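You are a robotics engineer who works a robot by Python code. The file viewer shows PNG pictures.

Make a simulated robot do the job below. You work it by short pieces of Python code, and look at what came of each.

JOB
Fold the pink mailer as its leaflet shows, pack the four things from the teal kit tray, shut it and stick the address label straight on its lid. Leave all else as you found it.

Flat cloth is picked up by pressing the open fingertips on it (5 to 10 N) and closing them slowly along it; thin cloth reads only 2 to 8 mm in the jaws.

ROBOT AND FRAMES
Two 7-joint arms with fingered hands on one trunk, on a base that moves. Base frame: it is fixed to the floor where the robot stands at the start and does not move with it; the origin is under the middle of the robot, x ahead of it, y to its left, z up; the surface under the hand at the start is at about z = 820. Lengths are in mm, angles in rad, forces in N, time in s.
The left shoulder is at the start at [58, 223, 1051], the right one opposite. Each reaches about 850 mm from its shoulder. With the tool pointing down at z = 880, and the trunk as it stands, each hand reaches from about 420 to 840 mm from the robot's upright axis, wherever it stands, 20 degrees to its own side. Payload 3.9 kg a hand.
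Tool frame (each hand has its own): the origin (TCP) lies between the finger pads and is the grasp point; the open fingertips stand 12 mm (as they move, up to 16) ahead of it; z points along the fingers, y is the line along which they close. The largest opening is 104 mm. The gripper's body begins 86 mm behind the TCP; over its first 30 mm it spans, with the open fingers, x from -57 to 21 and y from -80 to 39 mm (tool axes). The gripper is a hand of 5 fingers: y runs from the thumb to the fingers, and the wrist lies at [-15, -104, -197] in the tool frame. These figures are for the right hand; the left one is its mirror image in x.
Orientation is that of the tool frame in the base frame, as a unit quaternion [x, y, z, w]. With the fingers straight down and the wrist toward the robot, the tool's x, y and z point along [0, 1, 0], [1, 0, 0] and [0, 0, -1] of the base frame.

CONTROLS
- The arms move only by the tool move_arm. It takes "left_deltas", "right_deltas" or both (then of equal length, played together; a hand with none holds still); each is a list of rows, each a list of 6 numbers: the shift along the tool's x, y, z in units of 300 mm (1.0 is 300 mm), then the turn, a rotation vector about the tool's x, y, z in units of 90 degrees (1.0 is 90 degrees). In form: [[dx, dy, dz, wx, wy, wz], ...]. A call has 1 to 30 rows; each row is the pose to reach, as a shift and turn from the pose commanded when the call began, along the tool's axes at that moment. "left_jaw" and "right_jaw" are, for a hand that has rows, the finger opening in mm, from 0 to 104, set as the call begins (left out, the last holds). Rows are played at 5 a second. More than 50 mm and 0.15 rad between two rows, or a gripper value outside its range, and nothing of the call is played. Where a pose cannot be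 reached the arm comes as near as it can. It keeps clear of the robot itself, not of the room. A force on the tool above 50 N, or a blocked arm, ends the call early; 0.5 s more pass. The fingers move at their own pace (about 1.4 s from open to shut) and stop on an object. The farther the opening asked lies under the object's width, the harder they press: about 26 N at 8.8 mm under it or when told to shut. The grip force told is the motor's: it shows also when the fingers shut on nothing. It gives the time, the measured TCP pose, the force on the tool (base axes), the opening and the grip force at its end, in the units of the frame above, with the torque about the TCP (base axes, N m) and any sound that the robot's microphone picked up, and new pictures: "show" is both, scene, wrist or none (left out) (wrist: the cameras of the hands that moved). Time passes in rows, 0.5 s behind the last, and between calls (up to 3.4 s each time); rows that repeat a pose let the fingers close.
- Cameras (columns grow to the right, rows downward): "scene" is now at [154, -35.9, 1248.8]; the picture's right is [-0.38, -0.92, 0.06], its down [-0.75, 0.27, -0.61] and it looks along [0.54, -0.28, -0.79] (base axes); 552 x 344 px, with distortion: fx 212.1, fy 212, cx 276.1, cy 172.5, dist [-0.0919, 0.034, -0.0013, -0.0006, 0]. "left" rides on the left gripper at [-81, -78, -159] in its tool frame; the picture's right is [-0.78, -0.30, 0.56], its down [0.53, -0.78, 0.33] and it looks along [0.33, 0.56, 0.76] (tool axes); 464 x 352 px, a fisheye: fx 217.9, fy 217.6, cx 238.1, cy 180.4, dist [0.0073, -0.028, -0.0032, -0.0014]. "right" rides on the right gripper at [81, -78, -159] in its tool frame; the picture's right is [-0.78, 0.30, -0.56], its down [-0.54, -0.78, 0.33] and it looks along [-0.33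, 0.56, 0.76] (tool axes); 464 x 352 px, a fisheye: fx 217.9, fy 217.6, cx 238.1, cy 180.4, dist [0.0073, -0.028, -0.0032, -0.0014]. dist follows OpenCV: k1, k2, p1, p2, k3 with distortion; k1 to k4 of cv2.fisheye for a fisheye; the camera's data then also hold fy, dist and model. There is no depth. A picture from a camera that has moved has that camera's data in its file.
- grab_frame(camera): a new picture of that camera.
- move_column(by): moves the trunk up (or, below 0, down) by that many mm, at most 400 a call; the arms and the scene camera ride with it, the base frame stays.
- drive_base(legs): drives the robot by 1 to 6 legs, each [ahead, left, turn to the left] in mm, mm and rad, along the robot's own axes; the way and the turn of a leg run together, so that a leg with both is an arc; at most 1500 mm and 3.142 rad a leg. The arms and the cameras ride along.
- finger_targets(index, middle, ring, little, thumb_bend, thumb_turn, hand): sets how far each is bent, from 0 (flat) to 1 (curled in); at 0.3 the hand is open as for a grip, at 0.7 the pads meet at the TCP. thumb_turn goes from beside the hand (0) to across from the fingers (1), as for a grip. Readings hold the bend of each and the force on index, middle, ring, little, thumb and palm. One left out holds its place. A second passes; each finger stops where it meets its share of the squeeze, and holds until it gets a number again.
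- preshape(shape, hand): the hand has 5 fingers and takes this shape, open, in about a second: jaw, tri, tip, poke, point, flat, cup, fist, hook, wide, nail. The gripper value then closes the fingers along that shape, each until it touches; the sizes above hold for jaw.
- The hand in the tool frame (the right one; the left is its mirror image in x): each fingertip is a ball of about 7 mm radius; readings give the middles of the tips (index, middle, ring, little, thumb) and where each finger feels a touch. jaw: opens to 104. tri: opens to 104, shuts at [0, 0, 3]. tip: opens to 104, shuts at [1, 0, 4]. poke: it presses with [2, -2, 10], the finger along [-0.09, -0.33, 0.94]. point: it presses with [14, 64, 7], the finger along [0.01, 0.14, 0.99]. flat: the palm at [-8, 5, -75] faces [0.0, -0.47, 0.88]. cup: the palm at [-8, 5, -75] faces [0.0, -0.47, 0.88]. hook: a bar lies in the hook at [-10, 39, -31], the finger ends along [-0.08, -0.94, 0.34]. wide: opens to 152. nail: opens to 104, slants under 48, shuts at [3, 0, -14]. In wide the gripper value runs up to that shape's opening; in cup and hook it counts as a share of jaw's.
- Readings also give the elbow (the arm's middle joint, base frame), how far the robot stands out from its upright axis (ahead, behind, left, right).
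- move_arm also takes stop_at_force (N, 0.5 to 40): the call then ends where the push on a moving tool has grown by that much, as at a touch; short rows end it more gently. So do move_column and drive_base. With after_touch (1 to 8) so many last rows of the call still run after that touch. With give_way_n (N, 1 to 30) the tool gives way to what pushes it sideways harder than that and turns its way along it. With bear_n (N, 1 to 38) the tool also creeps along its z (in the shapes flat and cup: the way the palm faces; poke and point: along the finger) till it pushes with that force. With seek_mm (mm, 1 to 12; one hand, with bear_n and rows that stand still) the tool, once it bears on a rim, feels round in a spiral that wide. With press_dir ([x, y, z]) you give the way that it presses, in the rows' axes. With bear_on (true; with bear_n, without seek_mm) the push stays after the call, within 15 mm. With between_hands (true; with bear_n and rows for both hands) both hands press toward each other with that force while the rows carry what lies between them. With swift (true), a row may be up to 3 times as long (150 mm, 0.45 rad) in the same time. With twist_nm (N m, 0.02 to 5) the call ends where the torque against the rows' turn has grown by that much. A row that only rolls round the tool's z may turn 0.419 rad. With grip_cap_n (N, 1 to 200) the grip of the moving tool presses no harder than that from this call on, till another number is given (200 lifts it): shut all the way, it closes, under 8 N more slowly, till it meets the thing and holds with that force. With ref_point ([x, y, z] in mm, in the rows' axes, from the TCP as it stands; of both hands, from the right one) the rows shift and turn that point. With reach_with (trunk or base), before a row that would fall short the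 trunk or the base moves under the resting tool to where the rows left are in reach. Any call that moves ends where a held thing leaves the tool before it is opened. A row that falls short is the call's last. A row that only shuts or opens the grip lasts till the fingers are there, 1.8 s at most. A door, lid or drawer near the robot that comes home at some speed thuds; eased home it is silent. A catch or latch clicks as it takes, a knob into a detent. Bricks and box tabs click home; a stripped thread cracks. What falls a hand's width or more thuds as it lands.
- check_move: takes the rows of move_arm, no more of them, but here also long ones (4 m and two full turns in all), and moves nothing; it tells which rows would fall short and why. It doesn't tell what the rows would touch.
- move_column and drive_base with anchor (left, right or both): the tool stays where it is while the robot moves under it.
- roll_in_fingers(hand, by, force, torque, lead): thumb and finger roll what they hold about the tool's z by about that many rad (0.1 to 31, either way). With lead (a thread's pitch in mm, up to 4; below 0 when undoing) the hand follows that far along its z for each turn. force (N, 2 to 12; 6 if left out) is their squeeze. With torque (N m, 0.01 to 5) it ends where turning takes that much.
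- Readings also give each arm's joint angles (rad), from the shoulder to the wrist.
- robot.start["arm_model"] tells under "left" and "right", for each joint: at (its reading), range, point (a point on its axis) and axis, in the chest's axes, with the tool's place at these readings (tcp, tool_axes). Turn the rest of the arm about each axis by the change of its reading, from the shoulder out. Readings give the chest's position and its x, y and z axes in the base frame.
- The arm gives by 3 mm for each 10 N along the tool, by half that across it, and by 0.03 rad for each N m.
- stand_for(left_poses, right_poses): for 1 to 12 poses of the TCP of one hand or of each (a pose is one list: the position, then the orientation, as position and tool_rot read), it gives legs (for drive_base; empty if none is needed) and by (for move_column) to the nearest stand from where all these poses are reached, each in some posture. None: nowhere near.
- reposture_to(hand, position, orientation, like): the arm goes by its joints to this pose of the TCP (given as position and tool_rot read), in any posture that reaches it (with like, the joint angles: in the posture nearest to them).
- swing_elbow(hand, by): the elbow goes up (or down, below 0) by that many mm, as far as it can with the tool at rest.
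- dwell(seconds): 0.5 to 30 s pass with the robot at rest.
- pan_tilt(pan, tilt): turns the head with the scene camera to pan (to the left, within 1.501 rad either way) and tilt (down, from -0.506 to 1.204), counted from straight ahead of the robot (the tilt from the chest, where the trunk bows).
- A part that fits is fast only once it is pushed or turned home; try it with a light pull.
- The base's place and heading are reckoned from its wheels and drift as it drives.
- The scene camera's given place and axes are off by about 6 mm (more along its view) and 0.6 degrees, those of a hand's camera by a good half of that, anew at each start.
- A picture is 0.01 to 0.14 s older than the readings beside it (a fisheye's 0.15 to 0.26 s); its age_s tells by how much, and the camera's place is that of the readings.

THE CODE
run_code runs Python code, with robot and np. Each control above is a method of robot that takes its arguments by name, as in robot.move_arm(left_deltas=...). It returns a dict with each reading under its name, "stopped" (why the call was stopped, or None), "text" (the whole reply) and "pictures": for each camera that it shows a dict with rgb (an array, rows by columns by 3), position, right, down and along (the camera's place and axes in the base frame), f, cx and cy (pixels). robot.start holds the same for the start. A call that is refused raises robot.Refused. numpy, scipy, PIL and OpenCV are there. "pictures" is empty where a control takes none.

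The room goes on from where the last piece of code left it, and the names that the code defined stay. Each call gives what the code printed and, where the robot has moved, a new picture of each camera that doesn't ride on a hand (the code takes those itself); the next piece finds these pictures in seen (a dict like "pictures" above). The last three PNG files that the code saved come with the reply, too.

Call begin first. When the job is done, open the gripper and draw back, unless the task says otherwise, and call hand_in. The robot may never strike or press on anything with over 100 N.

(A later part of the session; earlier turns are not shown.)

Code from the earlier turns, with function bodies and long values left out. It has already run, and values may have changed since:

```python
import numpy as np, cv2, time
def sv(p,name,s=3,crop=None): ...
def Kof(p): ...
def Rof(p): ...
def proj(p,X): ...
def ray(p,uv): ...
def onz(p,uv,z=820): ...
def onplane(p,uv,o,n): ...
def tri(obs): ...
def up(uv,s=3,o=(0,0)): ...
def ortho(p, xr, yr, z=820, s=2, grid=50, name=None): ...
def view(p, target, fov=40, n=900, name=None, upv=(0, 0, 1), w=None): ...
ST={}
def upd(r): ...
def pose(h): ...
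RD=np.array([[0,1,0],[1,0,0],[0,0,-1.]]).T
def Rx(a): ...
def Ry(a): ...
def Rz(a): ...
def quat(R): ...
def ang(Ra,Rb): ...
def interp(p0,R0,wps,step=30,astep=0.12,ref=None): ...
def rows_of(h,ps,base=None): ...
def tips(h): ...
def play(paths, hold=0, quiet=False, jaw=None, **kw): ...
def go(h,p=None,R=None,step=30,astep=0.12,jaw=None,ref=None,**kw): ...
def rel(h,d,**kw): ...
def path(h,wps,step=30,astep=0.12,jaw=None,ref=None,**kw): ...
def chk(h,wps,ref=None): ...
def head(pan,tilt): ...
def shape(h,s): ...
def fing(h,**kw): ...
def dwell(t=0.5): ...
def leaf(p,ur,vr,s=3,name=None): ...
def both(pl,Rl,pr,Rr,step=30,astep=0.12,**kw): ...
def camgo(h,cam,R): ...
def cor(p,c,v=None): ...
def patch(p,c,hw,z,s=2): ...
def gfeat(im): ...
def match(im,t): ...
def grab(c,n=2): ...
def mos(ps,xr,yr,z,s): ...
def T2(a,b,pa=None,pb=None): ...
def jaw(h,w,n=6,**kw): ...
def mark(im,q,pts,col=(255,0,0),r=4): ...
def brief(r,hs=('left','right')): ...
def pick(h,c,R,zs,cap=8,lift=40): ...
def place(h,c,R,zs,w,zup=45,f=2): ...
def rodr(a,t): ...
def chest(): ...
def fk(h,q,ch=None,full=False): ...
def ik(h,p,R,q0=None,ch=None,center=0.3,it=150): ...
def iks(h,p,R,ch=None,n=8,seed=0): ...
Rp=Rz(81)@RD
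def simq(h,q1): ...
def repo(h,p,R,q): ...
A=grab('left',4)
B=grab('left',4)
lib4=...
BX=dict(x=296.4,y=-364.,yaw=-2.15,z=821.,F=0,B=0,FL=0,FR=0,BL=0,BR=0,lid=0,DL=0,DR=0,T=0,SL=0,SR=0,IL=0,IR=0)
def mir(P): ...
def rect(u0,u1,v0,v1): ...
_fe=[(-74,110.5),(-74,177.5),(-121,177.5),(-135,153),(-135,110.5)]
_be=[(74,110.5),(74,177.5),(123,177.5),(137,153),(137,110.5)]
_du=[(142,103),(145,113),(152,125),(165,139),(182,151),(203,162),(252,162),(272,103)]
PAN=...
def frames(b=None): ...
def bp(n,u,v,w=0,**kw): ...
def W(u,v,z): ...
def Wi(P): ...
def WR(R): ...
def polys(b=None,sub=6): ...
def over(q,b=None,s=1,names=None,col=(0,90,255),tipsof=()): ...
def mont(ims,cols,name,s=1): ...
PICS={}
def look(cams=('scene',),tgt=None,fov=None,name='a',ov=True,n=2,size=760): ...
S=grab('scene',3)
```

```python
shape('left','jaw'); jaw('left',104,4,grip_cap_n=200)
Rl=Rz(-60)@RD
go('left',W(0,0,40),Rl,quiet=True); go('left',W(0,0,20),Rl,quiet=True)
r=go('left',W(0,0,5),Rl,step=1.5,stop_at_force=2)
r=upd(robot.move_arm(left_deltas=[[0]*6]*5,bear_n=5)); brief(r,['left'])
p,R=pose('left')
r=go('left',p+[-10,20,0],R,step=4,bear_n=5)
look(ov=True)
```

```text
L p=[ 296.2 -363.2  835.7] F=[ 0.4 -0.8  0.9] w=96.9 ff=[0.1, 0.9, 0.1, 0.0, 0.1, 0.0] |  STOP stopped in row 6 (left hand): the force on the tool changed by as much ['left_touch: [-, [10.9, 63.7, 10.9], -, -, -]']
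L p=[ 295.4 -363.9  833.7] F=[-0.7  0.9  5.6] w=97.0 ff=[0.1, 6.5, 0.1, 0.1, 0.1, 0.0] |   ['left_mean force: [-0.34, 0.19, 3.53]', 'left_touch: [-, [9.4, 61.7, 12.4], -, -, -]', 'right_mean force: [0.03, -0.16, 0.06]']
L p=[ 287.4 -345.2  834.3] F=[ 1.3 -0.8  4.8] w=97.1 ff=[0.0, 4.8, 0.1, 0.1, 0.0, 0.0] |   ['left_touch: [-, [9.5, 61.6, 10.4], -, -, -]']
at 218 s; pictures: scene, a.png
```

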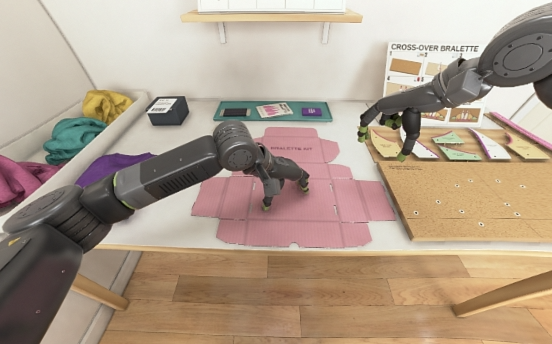

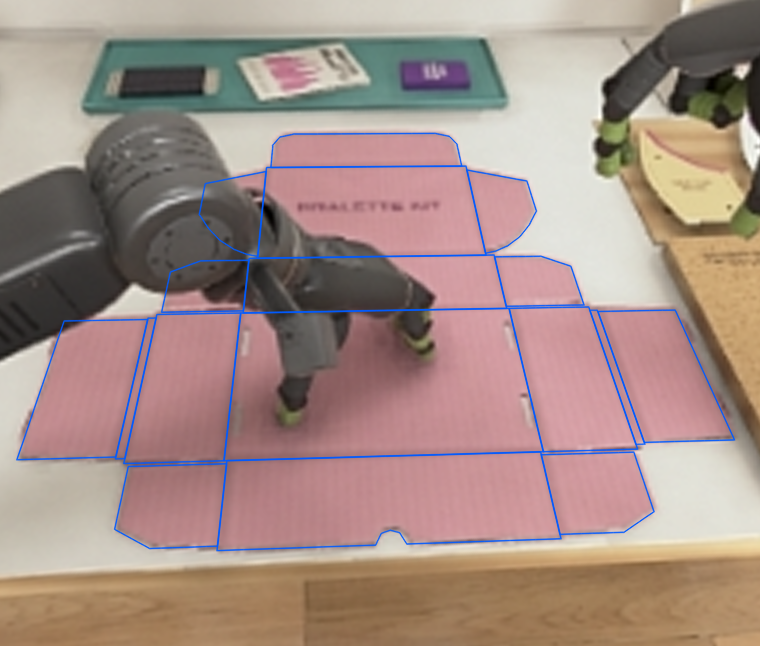

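```python
rel('left',(0,60,60),quiet=True)
shape('left','flat'); shape('right','flat'); dwell(0.7)
print(ST['left_fingertips'],ST['right_fingertips'])
def ft(h,i): return np.array(ST[h+'_fingertips'][i],float)
Rl=Rz(-45)@RD;Rr=Rz(45)@RD
go('left',W(20,85,40),Rl,ref=ft('left',1),quiet=True); go('right',W(20,-85,40),Rr,ref=ft('right',1),quiet=True)
for h,v,R in (('left',85,Rl),('right',-85,Rr)):
    go(h,W(20,v,16),R,ref=ft(h,1),quiet=True)
    go(h,W(20,v,0),R,ref=ft(h,1),step=1.5,stop_at_force=2); print(Wi(tips(h)))
look()
```

```text
[[-11.1, 92.7, -20.2], [10.3, 106.5, -19.3], [33.3, 97.3, -23.3], [55.2, 75.1, -35.8], [-39.4, 56.8, -47.3]] [[11.2, 93.1, -20.2], [-10.9, 106.0, -18.1], [-32.5, 98.0, -23.6], [-54.6, 76.2, -35.0], [39.7, 55.4, -46.1]]
L p=[ 238.8 -212.6  809.6] F=[ 0.3 -0.7  0.1] w=0.0 ff=[0.0, 0.9, 0.0, 0.0, 0.0, 0.0] |  STOP stopped in row 8 (left hand): the force on the tool changed by as much ['left_touch: [-, [10.0, 105.7, -13.3], -, -, -]']
[[ -2.214  76.457  11.249]
 [ 20.951  83.589  10.568]
 [ 30.626 107.375  13.363]
 [ 29.255 138.598  25.689]
 [-48.603  81.857  37.304]]
R p=[ 231.2 -517.3  809.5] F=[0.9 0.1 1.1] w=0.0 ff=[0.2, 0.5, 0.0, 0.0, 0.0, 0.0] |  STOP stopped in row 9 (right hand): the force on the tool changed by as muc ['left_touch: [-, [10.9, 106.7, -14.2], -, -, -]', 'right_touch: [-, [-10.2, 106.3, -14.0], -, -, -]']
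[[  -4.554  -79.635    9.901]
 [  19.277  -84.513    9.193]
 [  30.825 -105.704   13.639]
 [  32.158 -136.683   25.136]
 [ -51.269  -87.884   35.474]]
at 233 s; pictures: scene, a.png
```

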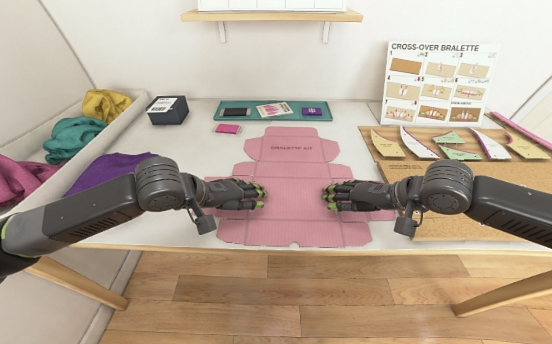

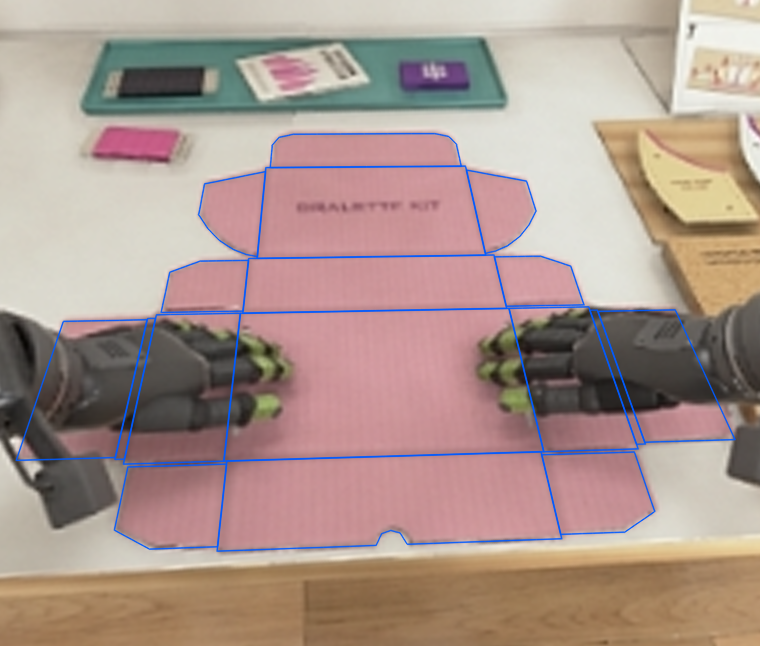

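```python
(pl,Rl),(pr,Rr)=pose('left'),pose('right')
both(pl-[0,0,2.5],Rl,pr-[0,0,2.5],Rr,step=1)
def slide(dx,dy,dyaw,hs=('left','right'),step=4):
    c=np.array([BX['x'],BX['y'],0]); n=int(np.ceil(max(np.hypot(dx,dy),abs(dyaw)*3)/step)); P={}
    for h in hs:
        p,R=pose(h); P[h]=[(c+Rz(dyaw*i/n)@(p-c)+np.array([dx,dy,0])*i/n,Rz(dyaw*i/n)@R) for i in range(1,n+1)]
    r=play(P); BX['x']+=dx;BX['y']+=dy;BX['yaw']+=dyaw
slide(0,25,0)
look()
```

```text
L p=[ 238.2 -213.4  808.5] F=[-1.6 -0.1  2.1] w=0.0 ff=[0.0, 2.6, 0.0, 0.0, 0.0, 0.0] | R p=[ 232.3 -514.9  806.7] F=[-0.1  0.2  2.9] w=0.0 ff=[0.5, 1.9, 0.0, 0.1, 0.0, 0.1] |   ['left_touch: [-, [10.3, 106.6, -15.3], -, -, -]', 'right_touch: [[10.7, 94.0, -15.3], [-11.5, 106.5, -15.0], -, -, -]']
L p=[ 237.9 -188.3  807.4] F=[ 0.4 -1.   3.5] w=0.0 ff=[0.0, 3.2, 0.0, 0.0, 0.0, 0.1] | R p=[ 232.  -491.2  807.1] F=[ 0.  -0.9  4.2] w=0.0 ff=[0.1, 3.0, 0.1, 0.1, 0.0, 0.0] |   ['left_touch: [-, [11.4, 106.2, -14.6], -, -, -]', 'right_touch: [-, [-10.8, 106.1, -14.5], -, -, -]']
at 236 s; pictures: scene, a.png
```

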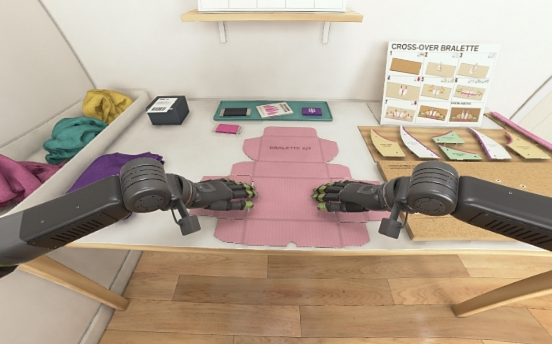

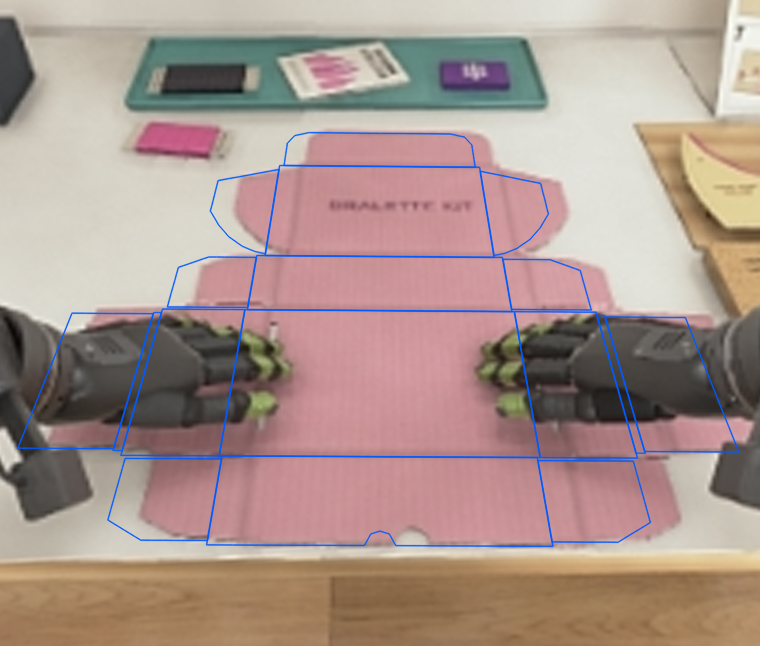

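```python
BX.update(y=-361)
(pl,Rl),(pr,Rr)=pose('left'),pose('right')
both(pl-[0,0,4],Rl,pr-[0,0,4],Rr,step=1)
r=dwell(1); brief(r)
for i in range(3):
    (pl,Rl),(pr,Rr)=pose('left'),pose('right')
    both(pl+[0,6,0],Rl,pr+[0,6,0],Rr,step=2)
r=dwell(1); brief(r)
look()
```

```text
L p=[ 237.2 -187.3  805.5] F=[-0.9  0.   5.4] w=0.0 ff=[0.0, 5.6, 0.0, 0.0, 0.1, 0.0] | R p=[ 232.  -492.2  804.8] F=[-0.9 -2.4  5.8] w=0.0 ff=[0.2, 5.6, 0.0, 0.1, 0.1, 0.0] |   ['left_touch: [-, [10.7, 106.2, -14.7], -, -, -]', 'right_touch: [-, [-9.7, 106.9, -15.7], -, -, -]']
L p=[ 237.5 -188.9  806.4] F=[-0.4 -1.2  6. ] w=0.0 ff=[0.1, 5.4, 0.1, 0.0, 0.0, 0.0] | R p=[ 232.2 -492.4  804.4] F=[ 0.2 -0.6  5.6] w=0.0 ff=[0.1, 5.5, 0.0, 0.1, 0.0, 0.0] |   ['left_mean force: [-0.36, -0.2, 5.58]', 'left_touch: [-, [11.2, 105.6, -15.7], -, -, -]', 'right_mean force: [-0.15, -1.38, 5.65]', 'right_touch: [-, [-11.0, 107.2, -15.2], -, -, -]']
L p=[ 237.2 -182.9  805.7] F=[ 0.9 -2.9  6.4] w=0.0 ff=[0.0, 6.0, 0.1, 0.0, 0.0, 0.0] | R p=[ 232.8 -487.   806.4] F=[-1.3 -4.3  7. ] w=96.1 ff=[0.0, 7.5, 0.0, 0.0, 0.1, 0.1] |   ['left_touch: [-, [9.5, 107.1, -14.9], -, -, -]', 'right_touch: [-, [-12.2, 104.0, -13.5], -, -, -]']
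L p=[ 237.  -176.4  806.1] F=[-0.2 -1.4  6.1] w=0.0 ff=[0.0, 6.1, 0.0, 0.1, 0.0, 0.0] | R p=[ 233.  -481.1  805.6] F=[-0.7 -2.7  6.4] w=96.1 ff=[0.0, 6.4, 0.0, 0.1, 0.0, 0.1] |   ['left_touch: [-, [10.4, 105.7, -14.8], -, -, -]', 'right_touch: [-, [-9.5, 106.2, -14.7], -, -, -]']
L p=[ 237.9 -171.2  805.1] F=[-0.6 -1.2  4.9] w=0.0 ff=[0.1, 5.7, 0.0, 0.0, 0.0, 0.1] | R p=[ 233.3 -473.3  805.3] F=[-0.2 -2.6  5.9] w=96.1 ff=[0.1, 5.9, 0.0, 0.1, 0.0, 0.1] |   ['left_touch: [-, [11.2, 106.0, -15.0], -, -, -]', 'right_touch: [-, [-10.0, 106.4, -14.9], -, -, -]']
L p=[ 238.  -170.7  805.3] F=[-0.2 -0.5  4.8] w=0.0 ff=[0.0, 5.6, 0.1, 0.1, 0.0, 0.0] | R p=[ 232.5 -474.5  805.5] F=[ 0.8 -0.7  6.9] w=96.1 ff=[0.1, 6.4, 0.1, 0.1, 0.1, 0.0] |   ['left_mean force: [0.27, -1.44, 5.59]', 'left_touch: [-, [11.6, 106.2, -14.4], -, -, -]', 'right_mean force: [-0.17, -2.43, 6.43]', 'right_touch: [-, [-9.7, 105.8, -14.6], -, -, -]']
at 243 s; pictures: scene, a.png
```

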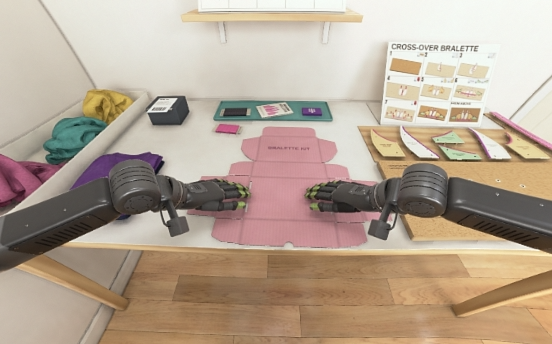

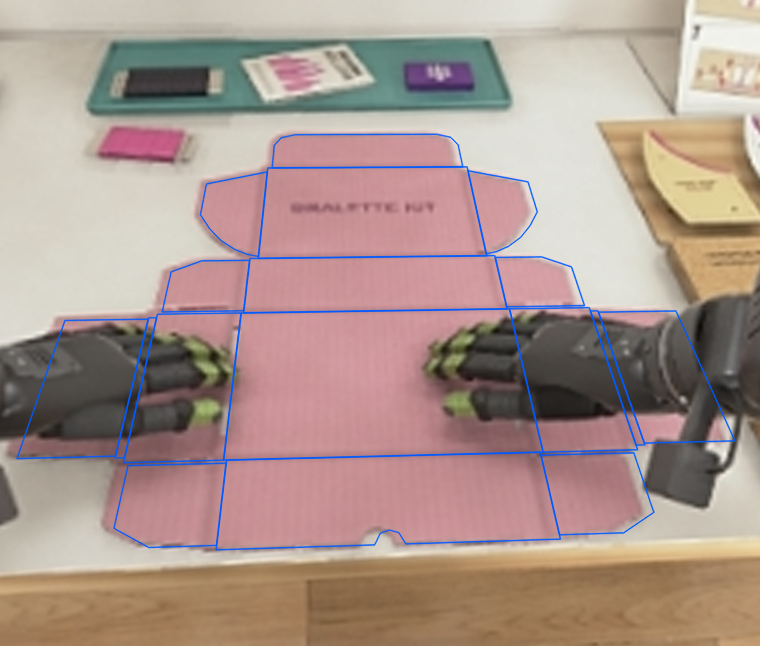

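```python
(pl,Rl),(pr,Rr)=pose('left'),pose('right')
both(pl+[0,60,90],Rl,pr+[0,-130,110],Rr,quiet=True)
shape('left','point'); shape('right','point'); dwell(0.6)
print(ST['left_fingertips'],ST['right_fingertips'])
lib5=r'''
from scipy.optimize import minimize
def pinkness(im):
    f=im.astype(np.float32)+4; r,g,b=f[...,0],f[...,1],f[...,2]
    x=(r-g)/(r+g)
    pk=np.clip((x-0.055)/0.05,0,1)*(x<0.3)*((b-g)/(r+g)>-0.035)*((b-g)/(r+g)<0.09)
    unk=((f.max(2)<105)|((g-b)/(g+b)>0.13)).astype(np.uint8)
    unk=cv2.dilate(unk,np.ones((3,3),np.uint8))
    return pk.astype(np.float32),1-unk.astype(np.float32)
def rmask(p,b,S=2):
    h,w=p['rgb'].shape[:2]; m=np.zeros((h*S,w*S),np.uint8)
    for n,P in polys(b,4).items():
        uv=(proj(p,P)+0.5)*S-0.5
        cv2.fillPoly(m,[np.round(np.clip(uv,-5000,5000)*16).astype(np.int32)],255,cv2.LINE_8,4)
    return cv2.resize(m,(w,h),interpolation=cv2.INTER_AREA).astype(np.float32)/255
def fit(keys,ps,scale=1.0,show=True):
    D=[(p,)+pinkness(p['rgb']) for p in ps]
    sc=np.array([{'x':4,'y':4,'z':3,'yaw':1.5,'pitch':2,'roll':2}.get(k,8) for k in keys])*scale
    x0=np.array([BX[k] for k in keys],float)
    def c(x):
        b={**BX,**dict(zip(keys,x0+x*sc))}
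        return sum(float((np.abs(rmask(p,b,3)-pk)*wt).sum()) for p,pk,wt in D)
    x=np.zeros(len(keys)); best=c(x)
    for st in (2,1,0.5,0.25,0.12,0.06):
        for rep in range(12):
            imp=False
            for i in range(len(keys)):
                for sg in (1,-1):
                    y=x.copy();y[i]+=sg*st;v=c(y)
                    if v<best: x,best,imp=y,v,True;break
            if not imp: break
    BX.update({k:float(np.round(v,2)) for k,v in zip(keys,x0+x*sc)})
    if show: print({k:BX[k] for k in keys},round(best))
'''
open('lib5.py','w').write(lib5); exec(lib5)
S=grab('scene',3); fit(['x','y','yaw'],[S]); look()
pk,wt=pinkness(S['rgb']); sv((np.dstack([pk,wt*0.5,rmask(S,BX)])*255).astype(np.uint8),'b',2)
```

```text
off target right [ 1.   3.9 -1. ] 0.026
[[-14.1, 62.1, -0.5], [9.9, -6.8, -58.4], [24.9, -10.0, -61.5], [37.1, -9.3, -67.1], [-17.9, 31.1, -27.1]] [[13.9, 61.9, -0.2], [-10.3, -7.4, -58.3], [-23.8, -9.8, -63.6], [-36.7, -9.5, -66.8], [18.6, 30.9, -27.1]]
{'x': 297.4, 'y': -354.0, 'yaw': -2.52} 687
at 247 s; pictures: scene, a.png, b.png
```

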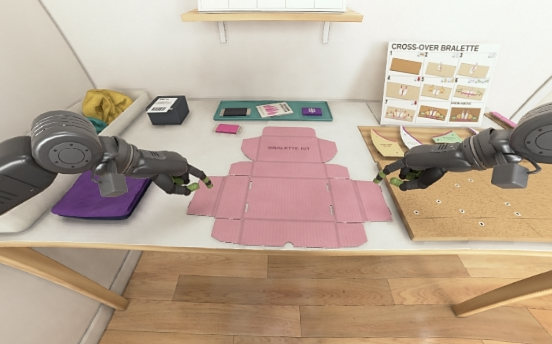

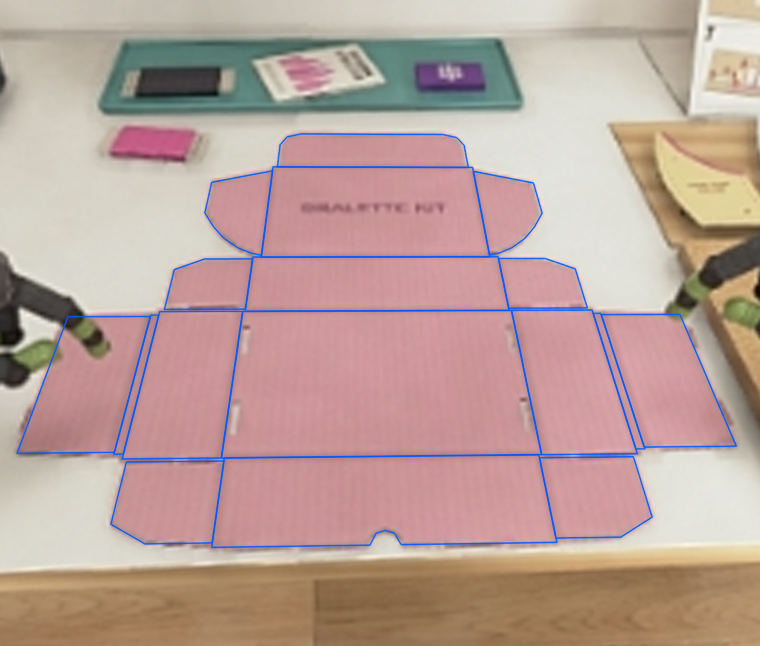

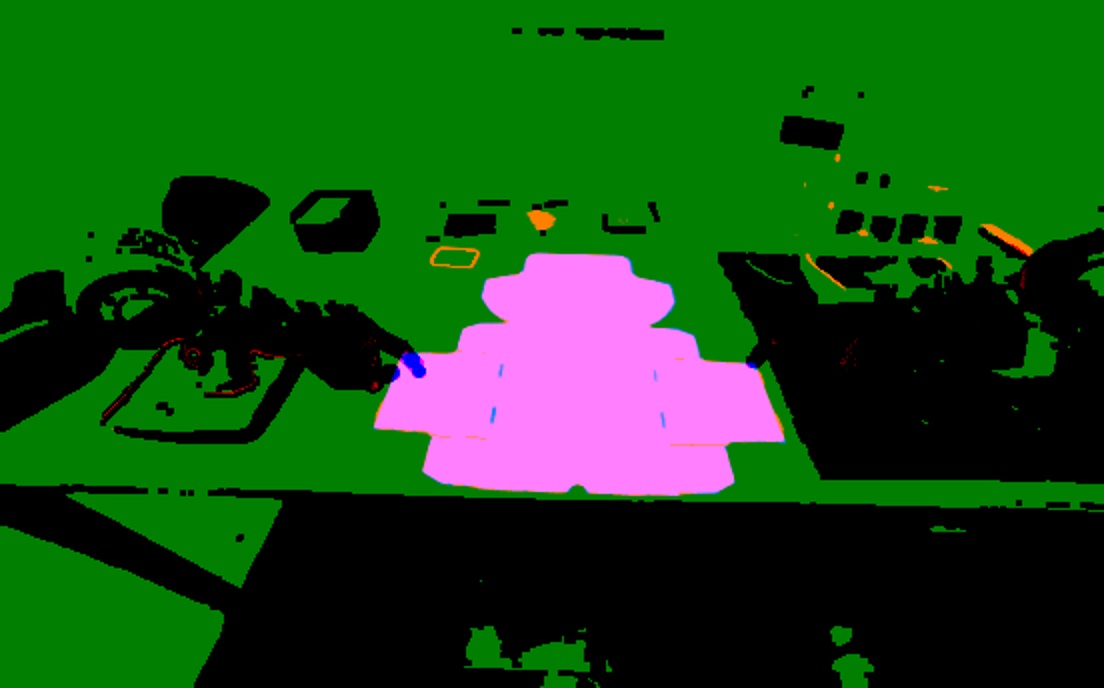

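```python
Rl=Rz(-25)@RD;Rr=Rz(25)@RD
def touch(h,P,R,i=0,above=14,f=1.5,below=8):
    P=np.asarray(P,float)
    go(h,P+[0,0,above+20],R,ref=ft(h,i),quiet=True); go(h,P+[0,0,above-6],R,ref=ft(h,i),quiet=True)
    r=go(h,P-[0,0,below],R,ref=ft(h,i),step=1.5,stop_at_force=f); print('   tip',np.round(Wi(tips(h)[i]),1)); return r
touch('left',W(80,192,7.5),Rl); touch('right',W(80,-189,7.5),Rr)
look(('scene','right'))
```

```text
L p=[ 335.7 -127.7  825.6] F=[ 0.8 -0.4  0.5] w=96.0 ff=[1.1, 0.1, 0.0, 0.0, 0.0, 0.0] |  STOP stopped in row 9 (left hand): the force on the tool changed by as much ['left_touch: [[-13.5, 63.3, 6.0], -, -, -, -]']
   tip [ 82.2 191.3   6. ]
R p=[ 318.2 -585.6  824.6] F=[ 0.5 -0.8  2.4] w=0.0 ff=[2.1, 0.0, 0.0, 0.0, 0.0, 0.0] |  STOP stopped in row 10 (right hand): the force on the tool changed by as mu ['left_touch: [[-14.4, 62.5, 5.2], -, -, -, -]', 'right_touch: [[14.4, 63.5, 6.1], -, -, -, -]']
   tip [  80.9 -188.9    5. ]
at 255 s; pictures: scene, a.png
```

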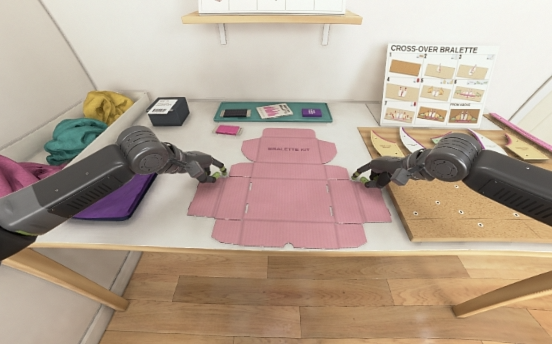

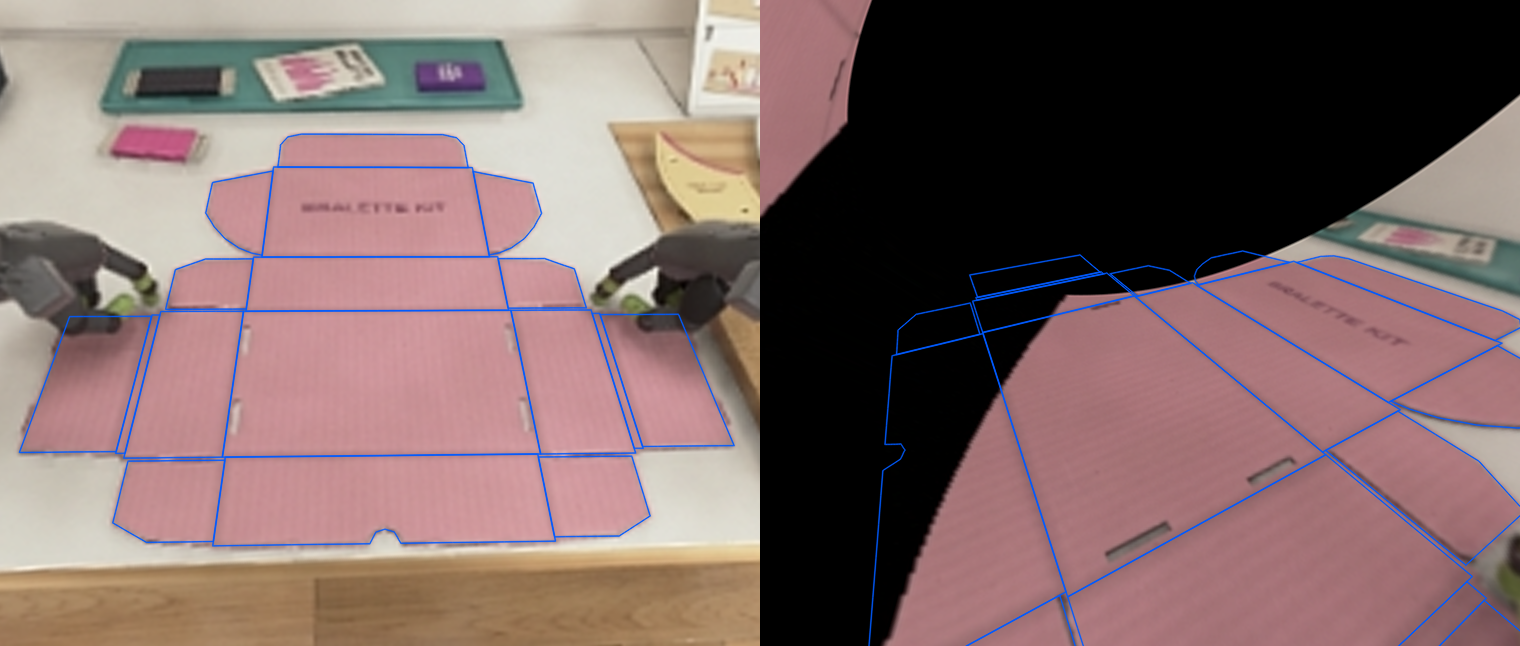

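```python
slide(-46,48,2.3,step=3)
BX['x']+=7;BX['y']-=5
S=grab('scene',3); fit(['x','y','yaw'],[S]); look()
```

```text
L p=[280.4 -80.  826.1] F=[ 0.7 -0.4  0.5] w=96.0 ff=[0.5, 0.1, 0.0, 0.1, 0.0, 0.0] | R p=[ 280.7 -535.3  825. ] F=[0.3 0.5 3.3] w=0.0 ff=[3.2, 0.1, 0.0, 0.0, 0.0, 0.1] |   ['left_touch: [[-14.1, 59.5, 6.6], -, -, -, -]', 'right_touch: [[15.1, 63.2, 5.8], -, -, -, -]']
{'x': 254.4, 'y': -310.0, 'yaw': -0.97} 1101
at 261 s; pictures: scene, a.png
```

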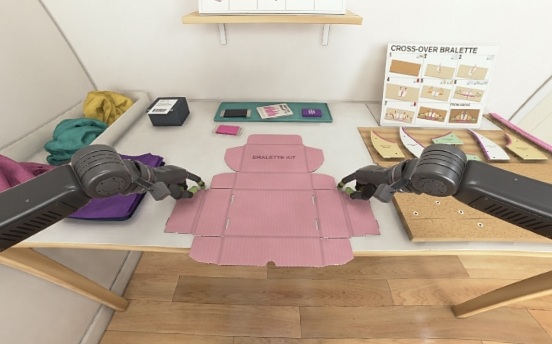

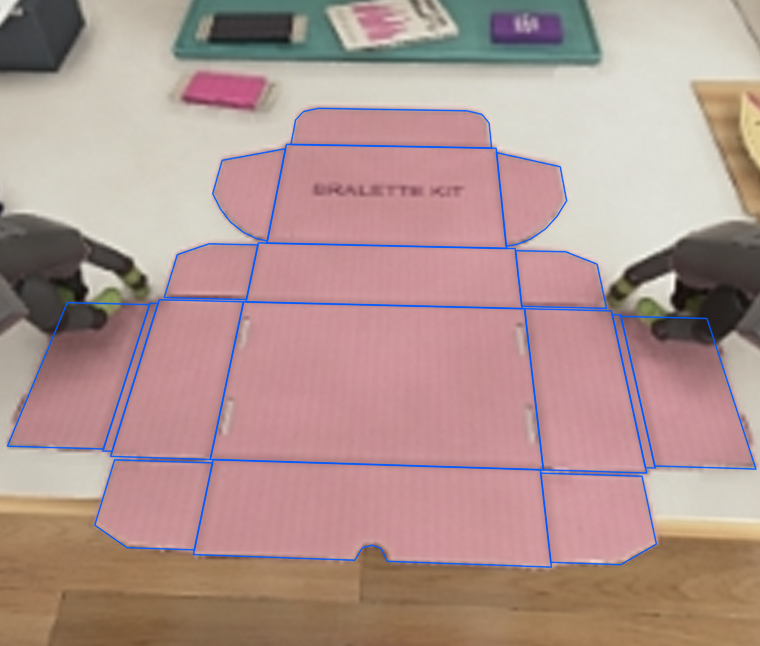

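```python
(pl,Rl),(pr,Rr)=pose('left'),pose('right')
both(pl+[4,0,110],Rl,pr+[4,0,110],Rr,quiet=True)
upd(robot.drive_base(legs=[[-90,10,0]])); print(ST['robot x, y, heading'])
shape('right','nail'); jaw('right',40,8,grip_cap_n=200); print(ST['right_fingertips'])
fing('right',index=0,middle=0,ring=0,little=0); dwell(0.6); print(ST['right_fingertips'],ST['right_bend'])
head(0,0.55)
S=grab('scene',3); fit(['x','y','yaw'],[S]); look(fov=70)
Rh=Rz(20)@Ry(-25)@RD
print(chk('right',[(W(-170,-50,60),Rh),(W(-170,-50,-12),Rh),(W(-125,-50,-12),Rh),(W(-80,-50,55),Rh),(W(-40,-50,55),Rh)],ref=ft('right',4)))
```

```text
off target left [3.3 3.9 0.5] 0.002
[-322.2, -315.0, 0.01]
[[0.5, 26.5, -13.8], [-9.5, -4.3, -46.9], [-25.2, -7.2, -54.8], [-35.7, -8.0, -62.0], [1.1, -28.0, -14.7]]
[[9.8, 76.6, -13.8], [-9.8, 32.3, -8.8], [-28.4, 21.3, -16.5], [-40.2, 16.0, -28.0], [1.1, -28.0, -14.7]] [0.2, 0.56, 0.67, 0.72, 0.43, 1.0]
{'x': 255.88, 'y': -309.0, 'yaw': -0.88} 1169
every row is in reach
right fingertips at the last pose, as now bent (base frame): [[313.0, -313.0, 932.0], [306.0, -338.0, 908.0], [303.0, -360.0, 909.0], [293.0, -381.0, 918.0], [216.0, -359.0, 874.0]]
at 270 s; pictures: scene, a.png
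```

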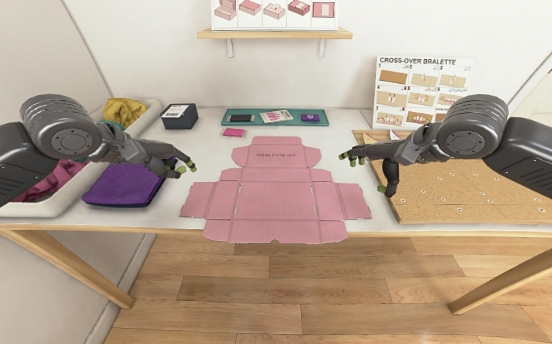

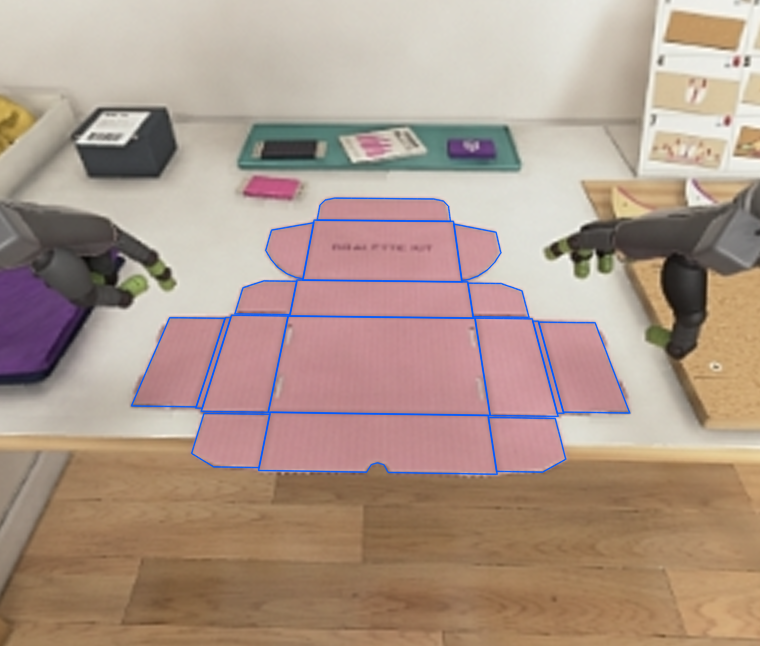

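```python
dwell(1.0); print(ST['right_fingertips'],ST['right_bend'])
fing('right',index=0,middle=0,ring=0,little=0); print(ST['right_fingertips'],ST['right_bend'])
Rl=Rz(-80)@Ry(-5)@RD
touch('left',W(-5,50,8),Rl)
r=upd(robot.move_arm(left_deltas=[[0]*6]*6,bear_n=8,bear_on=True)); brief(r,['left']); print(Wi(tips('left')))
path('right',[(W(-170,-70,90),Rh),(W(-165,-50,-11),Rh)],ref=ft('right',4))
print(Wi(tips('right')))
look(('scene','right'),tgt=W(-70,-20,20),fov={'scene':50,'right':80})
```

```text
[[10.7, 95.7, -24.8], [-11.1, 88.3, -8.2], [-30.3, 76.8, -11.4], [-49.2, 62.0, -28.6], [1.1, -28.0, -14.7]] [0.0, 0.13, 0.18, 0.25, 0.41, 1.0]
[[10.7, 95.7, -24.8], [-10.6, 107.4, -19.0], [-32.5, 94.8, -21.3], [-51.8, 74.4, -35.2], [1.1, -28.0, -14.7]] [0.0, 0.0, 0.03, 0.04, 0.4, 1.0]
L p=[ 255.9 -195.   823.5] F=[-0.3 -0.9  1.6] w=96.1 ff=[1.1, 0.1, 0.0, 0.0, 0.0, 0.1] |  STOP stopped in row 8 (left hand): the force on the tool changed by as much ['left_touch: [[-14.3, 62.9, 5.1], -, -, -, -]']
   tip [-3.2 49.6  8.9]
L p=[ 255.3 -197.   820.9] F=[-1.   2.4  6.4] w=96.1 ff=[6.8, 0.0, 0.1, 0.1, 0.0, 0.1] |   ['left_mean force: [-0.57, 1.06, 5.24]', 'left_still pressing with: 8', 'left_touch: [[-15.2, 64.2, 4.6], -, -, -, -]', 'right_mean force: [0.17, -0.04, 0.25]']
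[[ -3.623  48.026   8.937]
 [  4.784 126.479  58.296]
 [ 18.82  132.809  61.085]
 [ 30.798 135.048  66.76 ]
 [-14.529  80.941  31.053]]
R p=[ 120.3 -348.4  806.7] F=[ 0.3 -0.9  0. ] w=109.9 ff=[0.0, 0.0, 0.1, 0.1, 0.0, 0.0] |   ['left_still pressing with: 8', 'left_touch: [[-14.9, 63.6, 4.6], -, -, -, -]']
[[ -67.127   -3.451   49.241]
 [ -47.433  -20.085   52.444]
 [ -49.21   -43.594   49.764]
 [ -66.057  -71.938   52.673]
 [-164.829  -51.798  -11.698]]
at 282 s; pictures: scene, a.png
```

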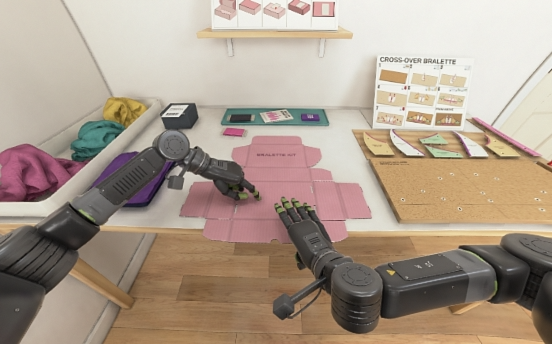

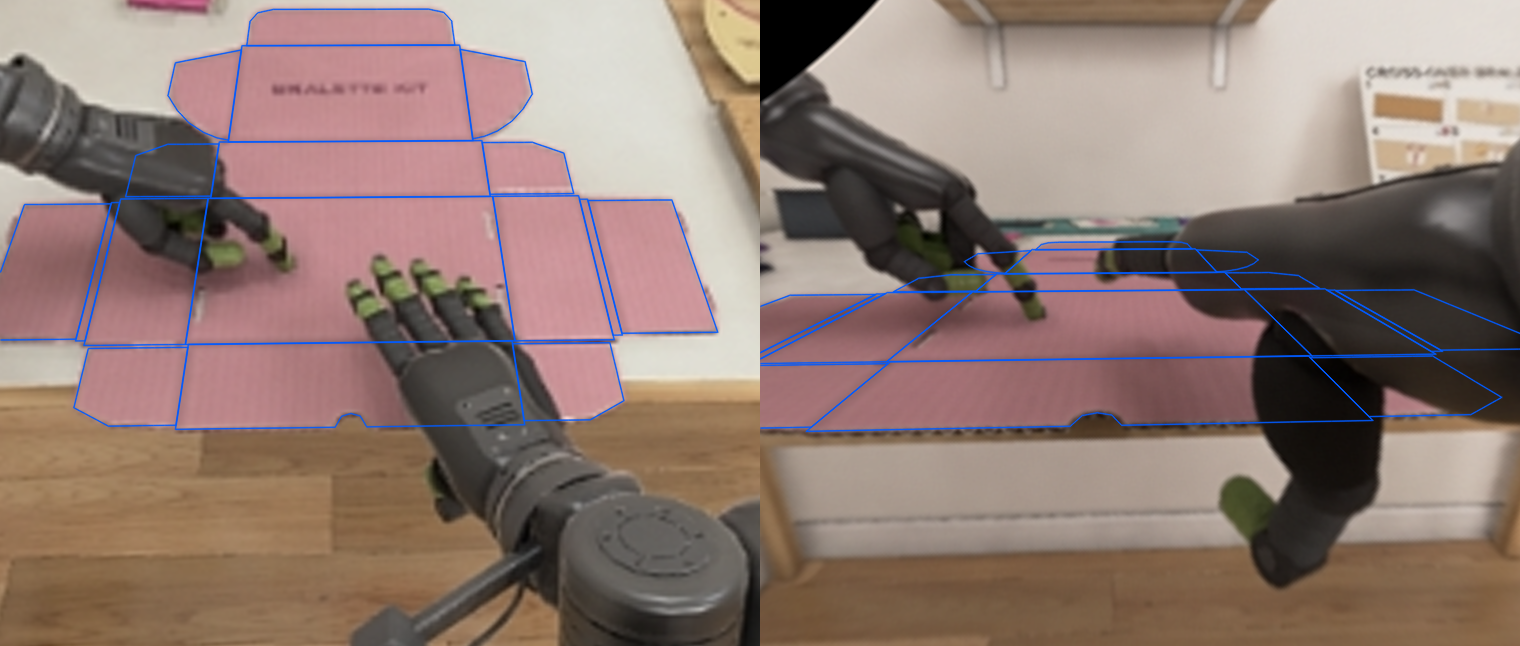

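```python
th=ft('right',4)
def arcF(a,r=56,v=-50): return bp('F',-71.5-r,v,-8.5,F=a)
go('right',W(-131,-50,-10),Rh,ref=th,step=6)
path('right',[(arcF(a,60-a/8),Rh) for a in (5,10,15,20,25,30)],ref=th,step=6); r=dwell(0.8); brief(r,['right'])
path('right',[(arcF(a,55),Rh) for a in range(36,61,6)],ref=th,step=6); r=dwell(0.8); brief(r,['right'])
BX['F']=60
look(('scene','right'),tgt=W(-70,-20,20),fov={'scene':50,'right':80})
```

```text
R p=[ 155.4 -345.5  809.2] F=[ 1.2 -0.4 -0.3] w=109.9 ff=[0.0, 0.0, 0.0, 0.0, 0.1, 0.0] |   ['left_still pressing with: 8', 'left_touch: [[-15.2, 63.4, 5.1], -, -, -, -]']
R p=[ 161.2 -348.6  838. ] F=[-0.8 -0.4 -3.4] w=112.6 ff=[0.0, 0.1, 0.0, 0.0, 4.0, 0.0] |   ['left_still pressing with: 8', 'left_touch: [[-14.1, 63.7, 4.1], -, -, -, -]', 'right_touch: [-, -, -, -, [-0.3, -27.5, -17.9]]']
R p=[ 161.1 -348.5  838.1] F=[-0.2 -0.6 -3.3] w=112.6 ff=[0.0, 0.0, 0.0, 0.0, 3.7, 0.0] |   ['left_mean force: [-0.05, 0.06, 8.79]', 'left_still pressing with: 8', 'left_touch: [[-14.7, 63.2, 5.1], -, -, -, -]', 'right_mean force: [-1.01, -0.81, -3.87]', 'right_touch: [-, -, -, -, [-0.4, -26.9, -17.8]]']
R p=[ 177.6 -348.9  862.5] F=[-4.1 -1.9 -3.8] w=113.0 ff=[0.0, 0.0, 0.0, 0.0, 5.3, 0.1] |   ['left_still pressing with: 8', 'left_touch: [[-14.4, 66.4, 5.3], -, -, -, -]', 'right_touch: [-, -, -, -, [0.1, -26.6, -16.0]]']
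R p=[ 177.7 -348.7  862.7] F=[-2.6 -1.8 -3.8] w=113.0 ff=[0.0, 0.0, 0.0, 0.0, 5.0, 0.0] |   ['left_mean force: [4.14, -1.03, 9.08]', 'left_still pressing with: 8', 'left_touch: [[-15.9, 64.8, 4.8], -, -, -, -]', 'right_mean force: [-3.66, -1.53, -3.43]', 'right_touch: [-, -, -, -, [-0.1, -25.7, -15.8]]']
at 289 s; pictures: scene, a.png
```

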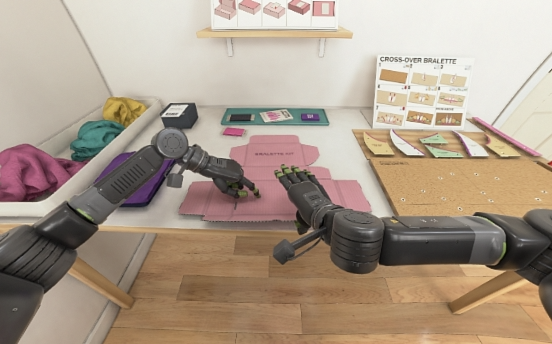

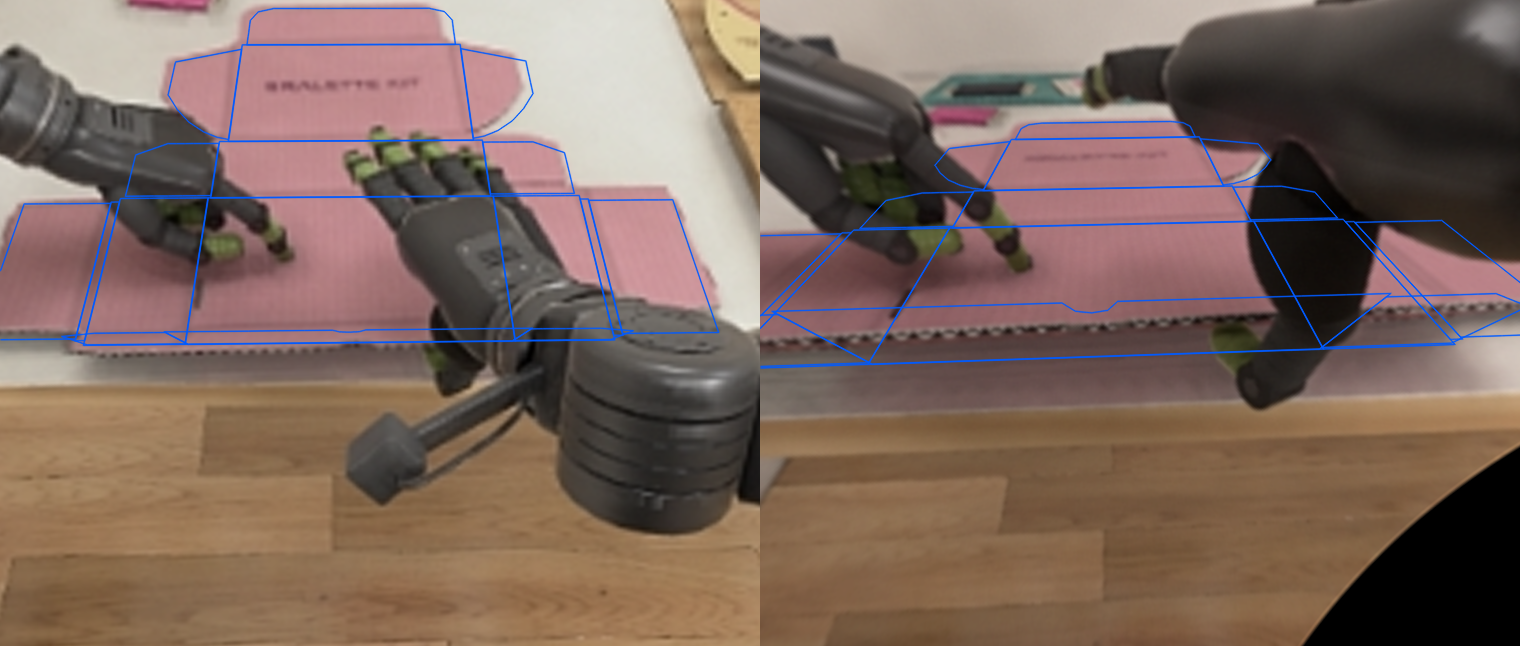

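```python
path('right',[(arcF(a,56),Rh) for a in range(54,-1,-6)]+[(W(-165,-50,-10),Rh),(W(-185,-90,60),Rh)],ref=th,step=8)
BX['F']=20
S=grab('scene',3);A=grab('right',2); fit(['x','y','yaw','F'],[S,A])
look(('scene','right'),tgt=W(-70,-20,20),fov={'scene':50,'right':80})
```

```text
R p=[ 107.1 -369.3  854.1] F=[-0.6  0.7 -0.3] w=109.9 ff=[0.0, 0.0, 0.1, 0.0, 0.0, 0.1] |   ['left_still pressing with: 8', 'left_touch: [[-15.3, 63.8, 3.8], -, -, -, -]', 'right hand out of reach, approached as far as the arm can: row 23 (row 23: joint 4 at its end (1 is at the shoulder); short by 9.0 mm and 0.0 rad)']
  off target right [  7.5  17.1 -24.4] 0.003
{'x': 257.4, 'y': -305.0, 'yaw': 0.05, 'F': 16.96} 2770
at 295 s; pictures: scene, a.png
```

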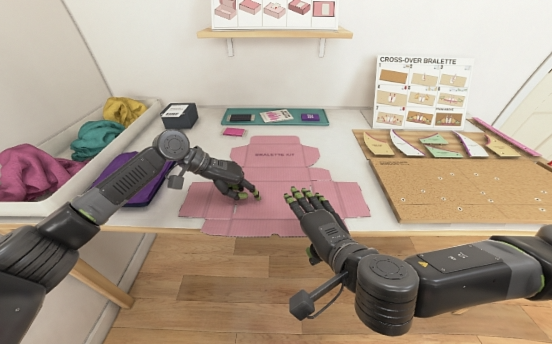

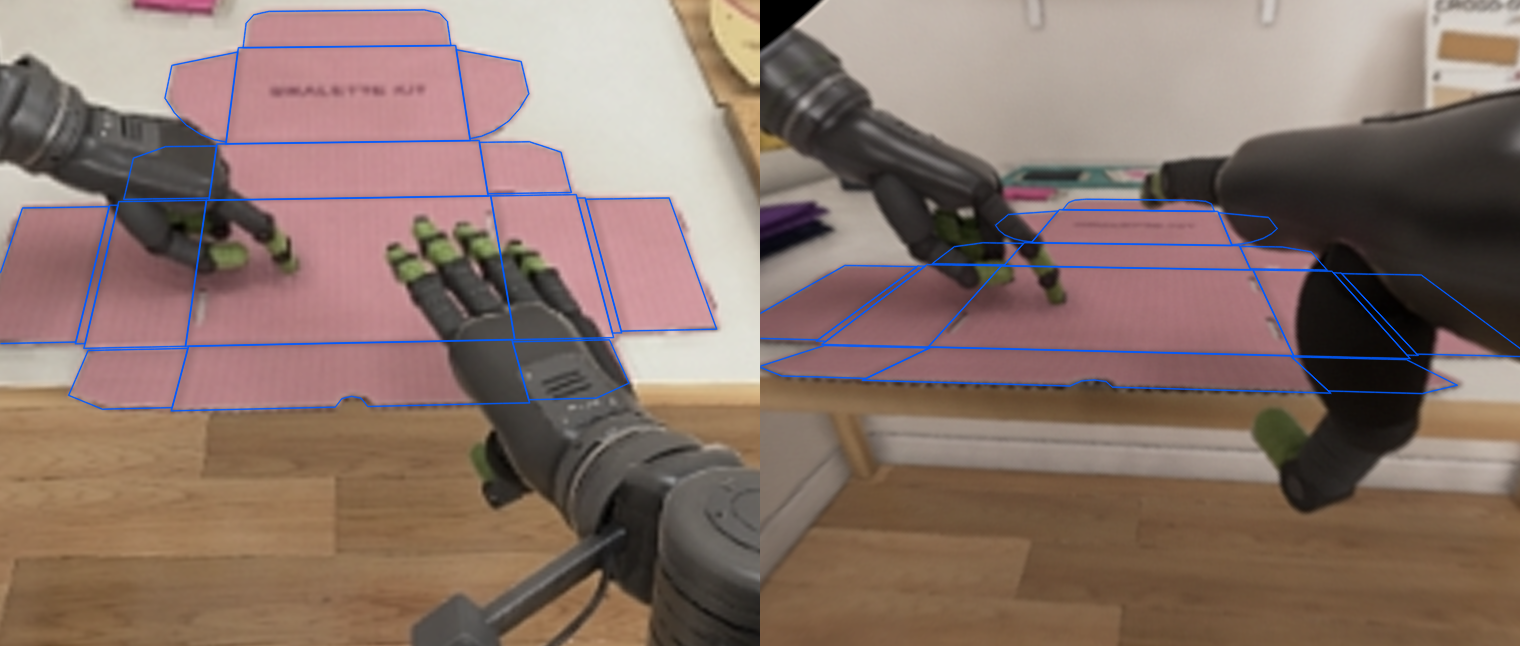

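```python
rel('left',(0,0,15),quiet=True)
Rl=Rz(-98)@Ry(3)@RD
print(chk('left',[(W(-20,40,8),Rl)],ref=ft('left',0))[:100])
touch('left',W(-20,42,8),Rl,above=12)
r=upd(robot.move_arm(left_deltas=[[0]*6]*8,bear_n=17,bear_on=True)); brief(r,['left']); print(Wi(tips('left')))
Rh=Rz(12)@Ry(-25)@RD
def arcF(a,r=56,v=-28): return bp('F',-71.5-r,v,-8.5,F=a)
path('right',[(W(-160,-40,5),Rh),(arcF(12,60),Rh)],ref=th,step=10)
path('right',[(arcF(a,58),Rh) for a in range(18,61,6)],ref=th,step=6); r=dwell(0.6); brief(r,['right'])
BX['F']=58
look(('scene','right'),tgt=W(-70,-20,20),fov={'scene':50,'right':80})
```

```text
off target left [ 1.3 -1.8 -5. ] 0.019
every row is in reach
left fingertips at the last pose, as now bent (base frame): [[236.0, -265.0, 8
L p=[ 259.  -203.3  832.8] F=[1.2 0.9 1.5] w=0.1 ff=[1.3, 0.1, 0.0, 0.0, 0.0, 0.0] |  STOP stopped in row 5 (left hand): the force on the tool changed by as much ['left_touch: [[-13.8, 62.5, 6.0], -, -, -, -]']
   tip [-20.4  41.6  10.4]
L p=[ 259.6 -203.6  827.9] F=[ 0.4  5.2 16.4] w=96.1 ff=[17.1, 0.0, 0.0, 0.1, 0.1, 0.1] |   ['left_mean force: [1.26, 3.45, 13.19]', 'left_still pressing with: 17', 'left_touch: [[-14.9, 68.3, 5.3], -, -, -, -]', 'right_mean force: [0.09, -0.09, 0.02]']
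[[-19.807  41.219   7.934]
 [ 13.199 106.089  66.327]
 [ 28.503 107.205  69.393]
 [ 40.515 104.802  74.926]
 [-19.547  72.659  34.72 ]]
R p=[ 157.4 -326.8  826. ] F=[0.  0.7 0.2] w=109.9 ff=[0.0, 0.1, 0.0, 0.0, 0.0, 0.1] |   ['left_still pressing with: 17', 'left_touch: [[-16.6, 67.5, 4.8], -, -, -, -]']
R p=[ 180.1 -328.6  862.9] F=[-3.2 -0.3 -2.8] w=112.8 ff=[0.0, 0.0, 0.1, 0.0, 4.9, 0.0] |   ['left_still pressing with: 17', 'left_touch: [[-15.0, 68.0, 4.8], -, -, -, -]', 'right_touch: [-, -, -, -, [0.0, -25.1, -14.4]]']
R p=[ 180.2 -328.6  863. ] F=[-3.3 -1.  -3.7] w=112.8 ff=[0.1, 0.0, 0.1, 0.1, 4.7, 0.0] |   ['left_mean force: [0.17, 2.04, 16.91]', 'left_still pressing with: 17', 'left_touch: [[-14.8, 67.9, 4.5], -, -, -, -]', 'right_mean force: [-2.96, -0.87, -4.02]', 'right_touch: [-, -, -, -, [1.4, -25.2, -14.9]]']
at 308 s; pictures: scene, a.png
```

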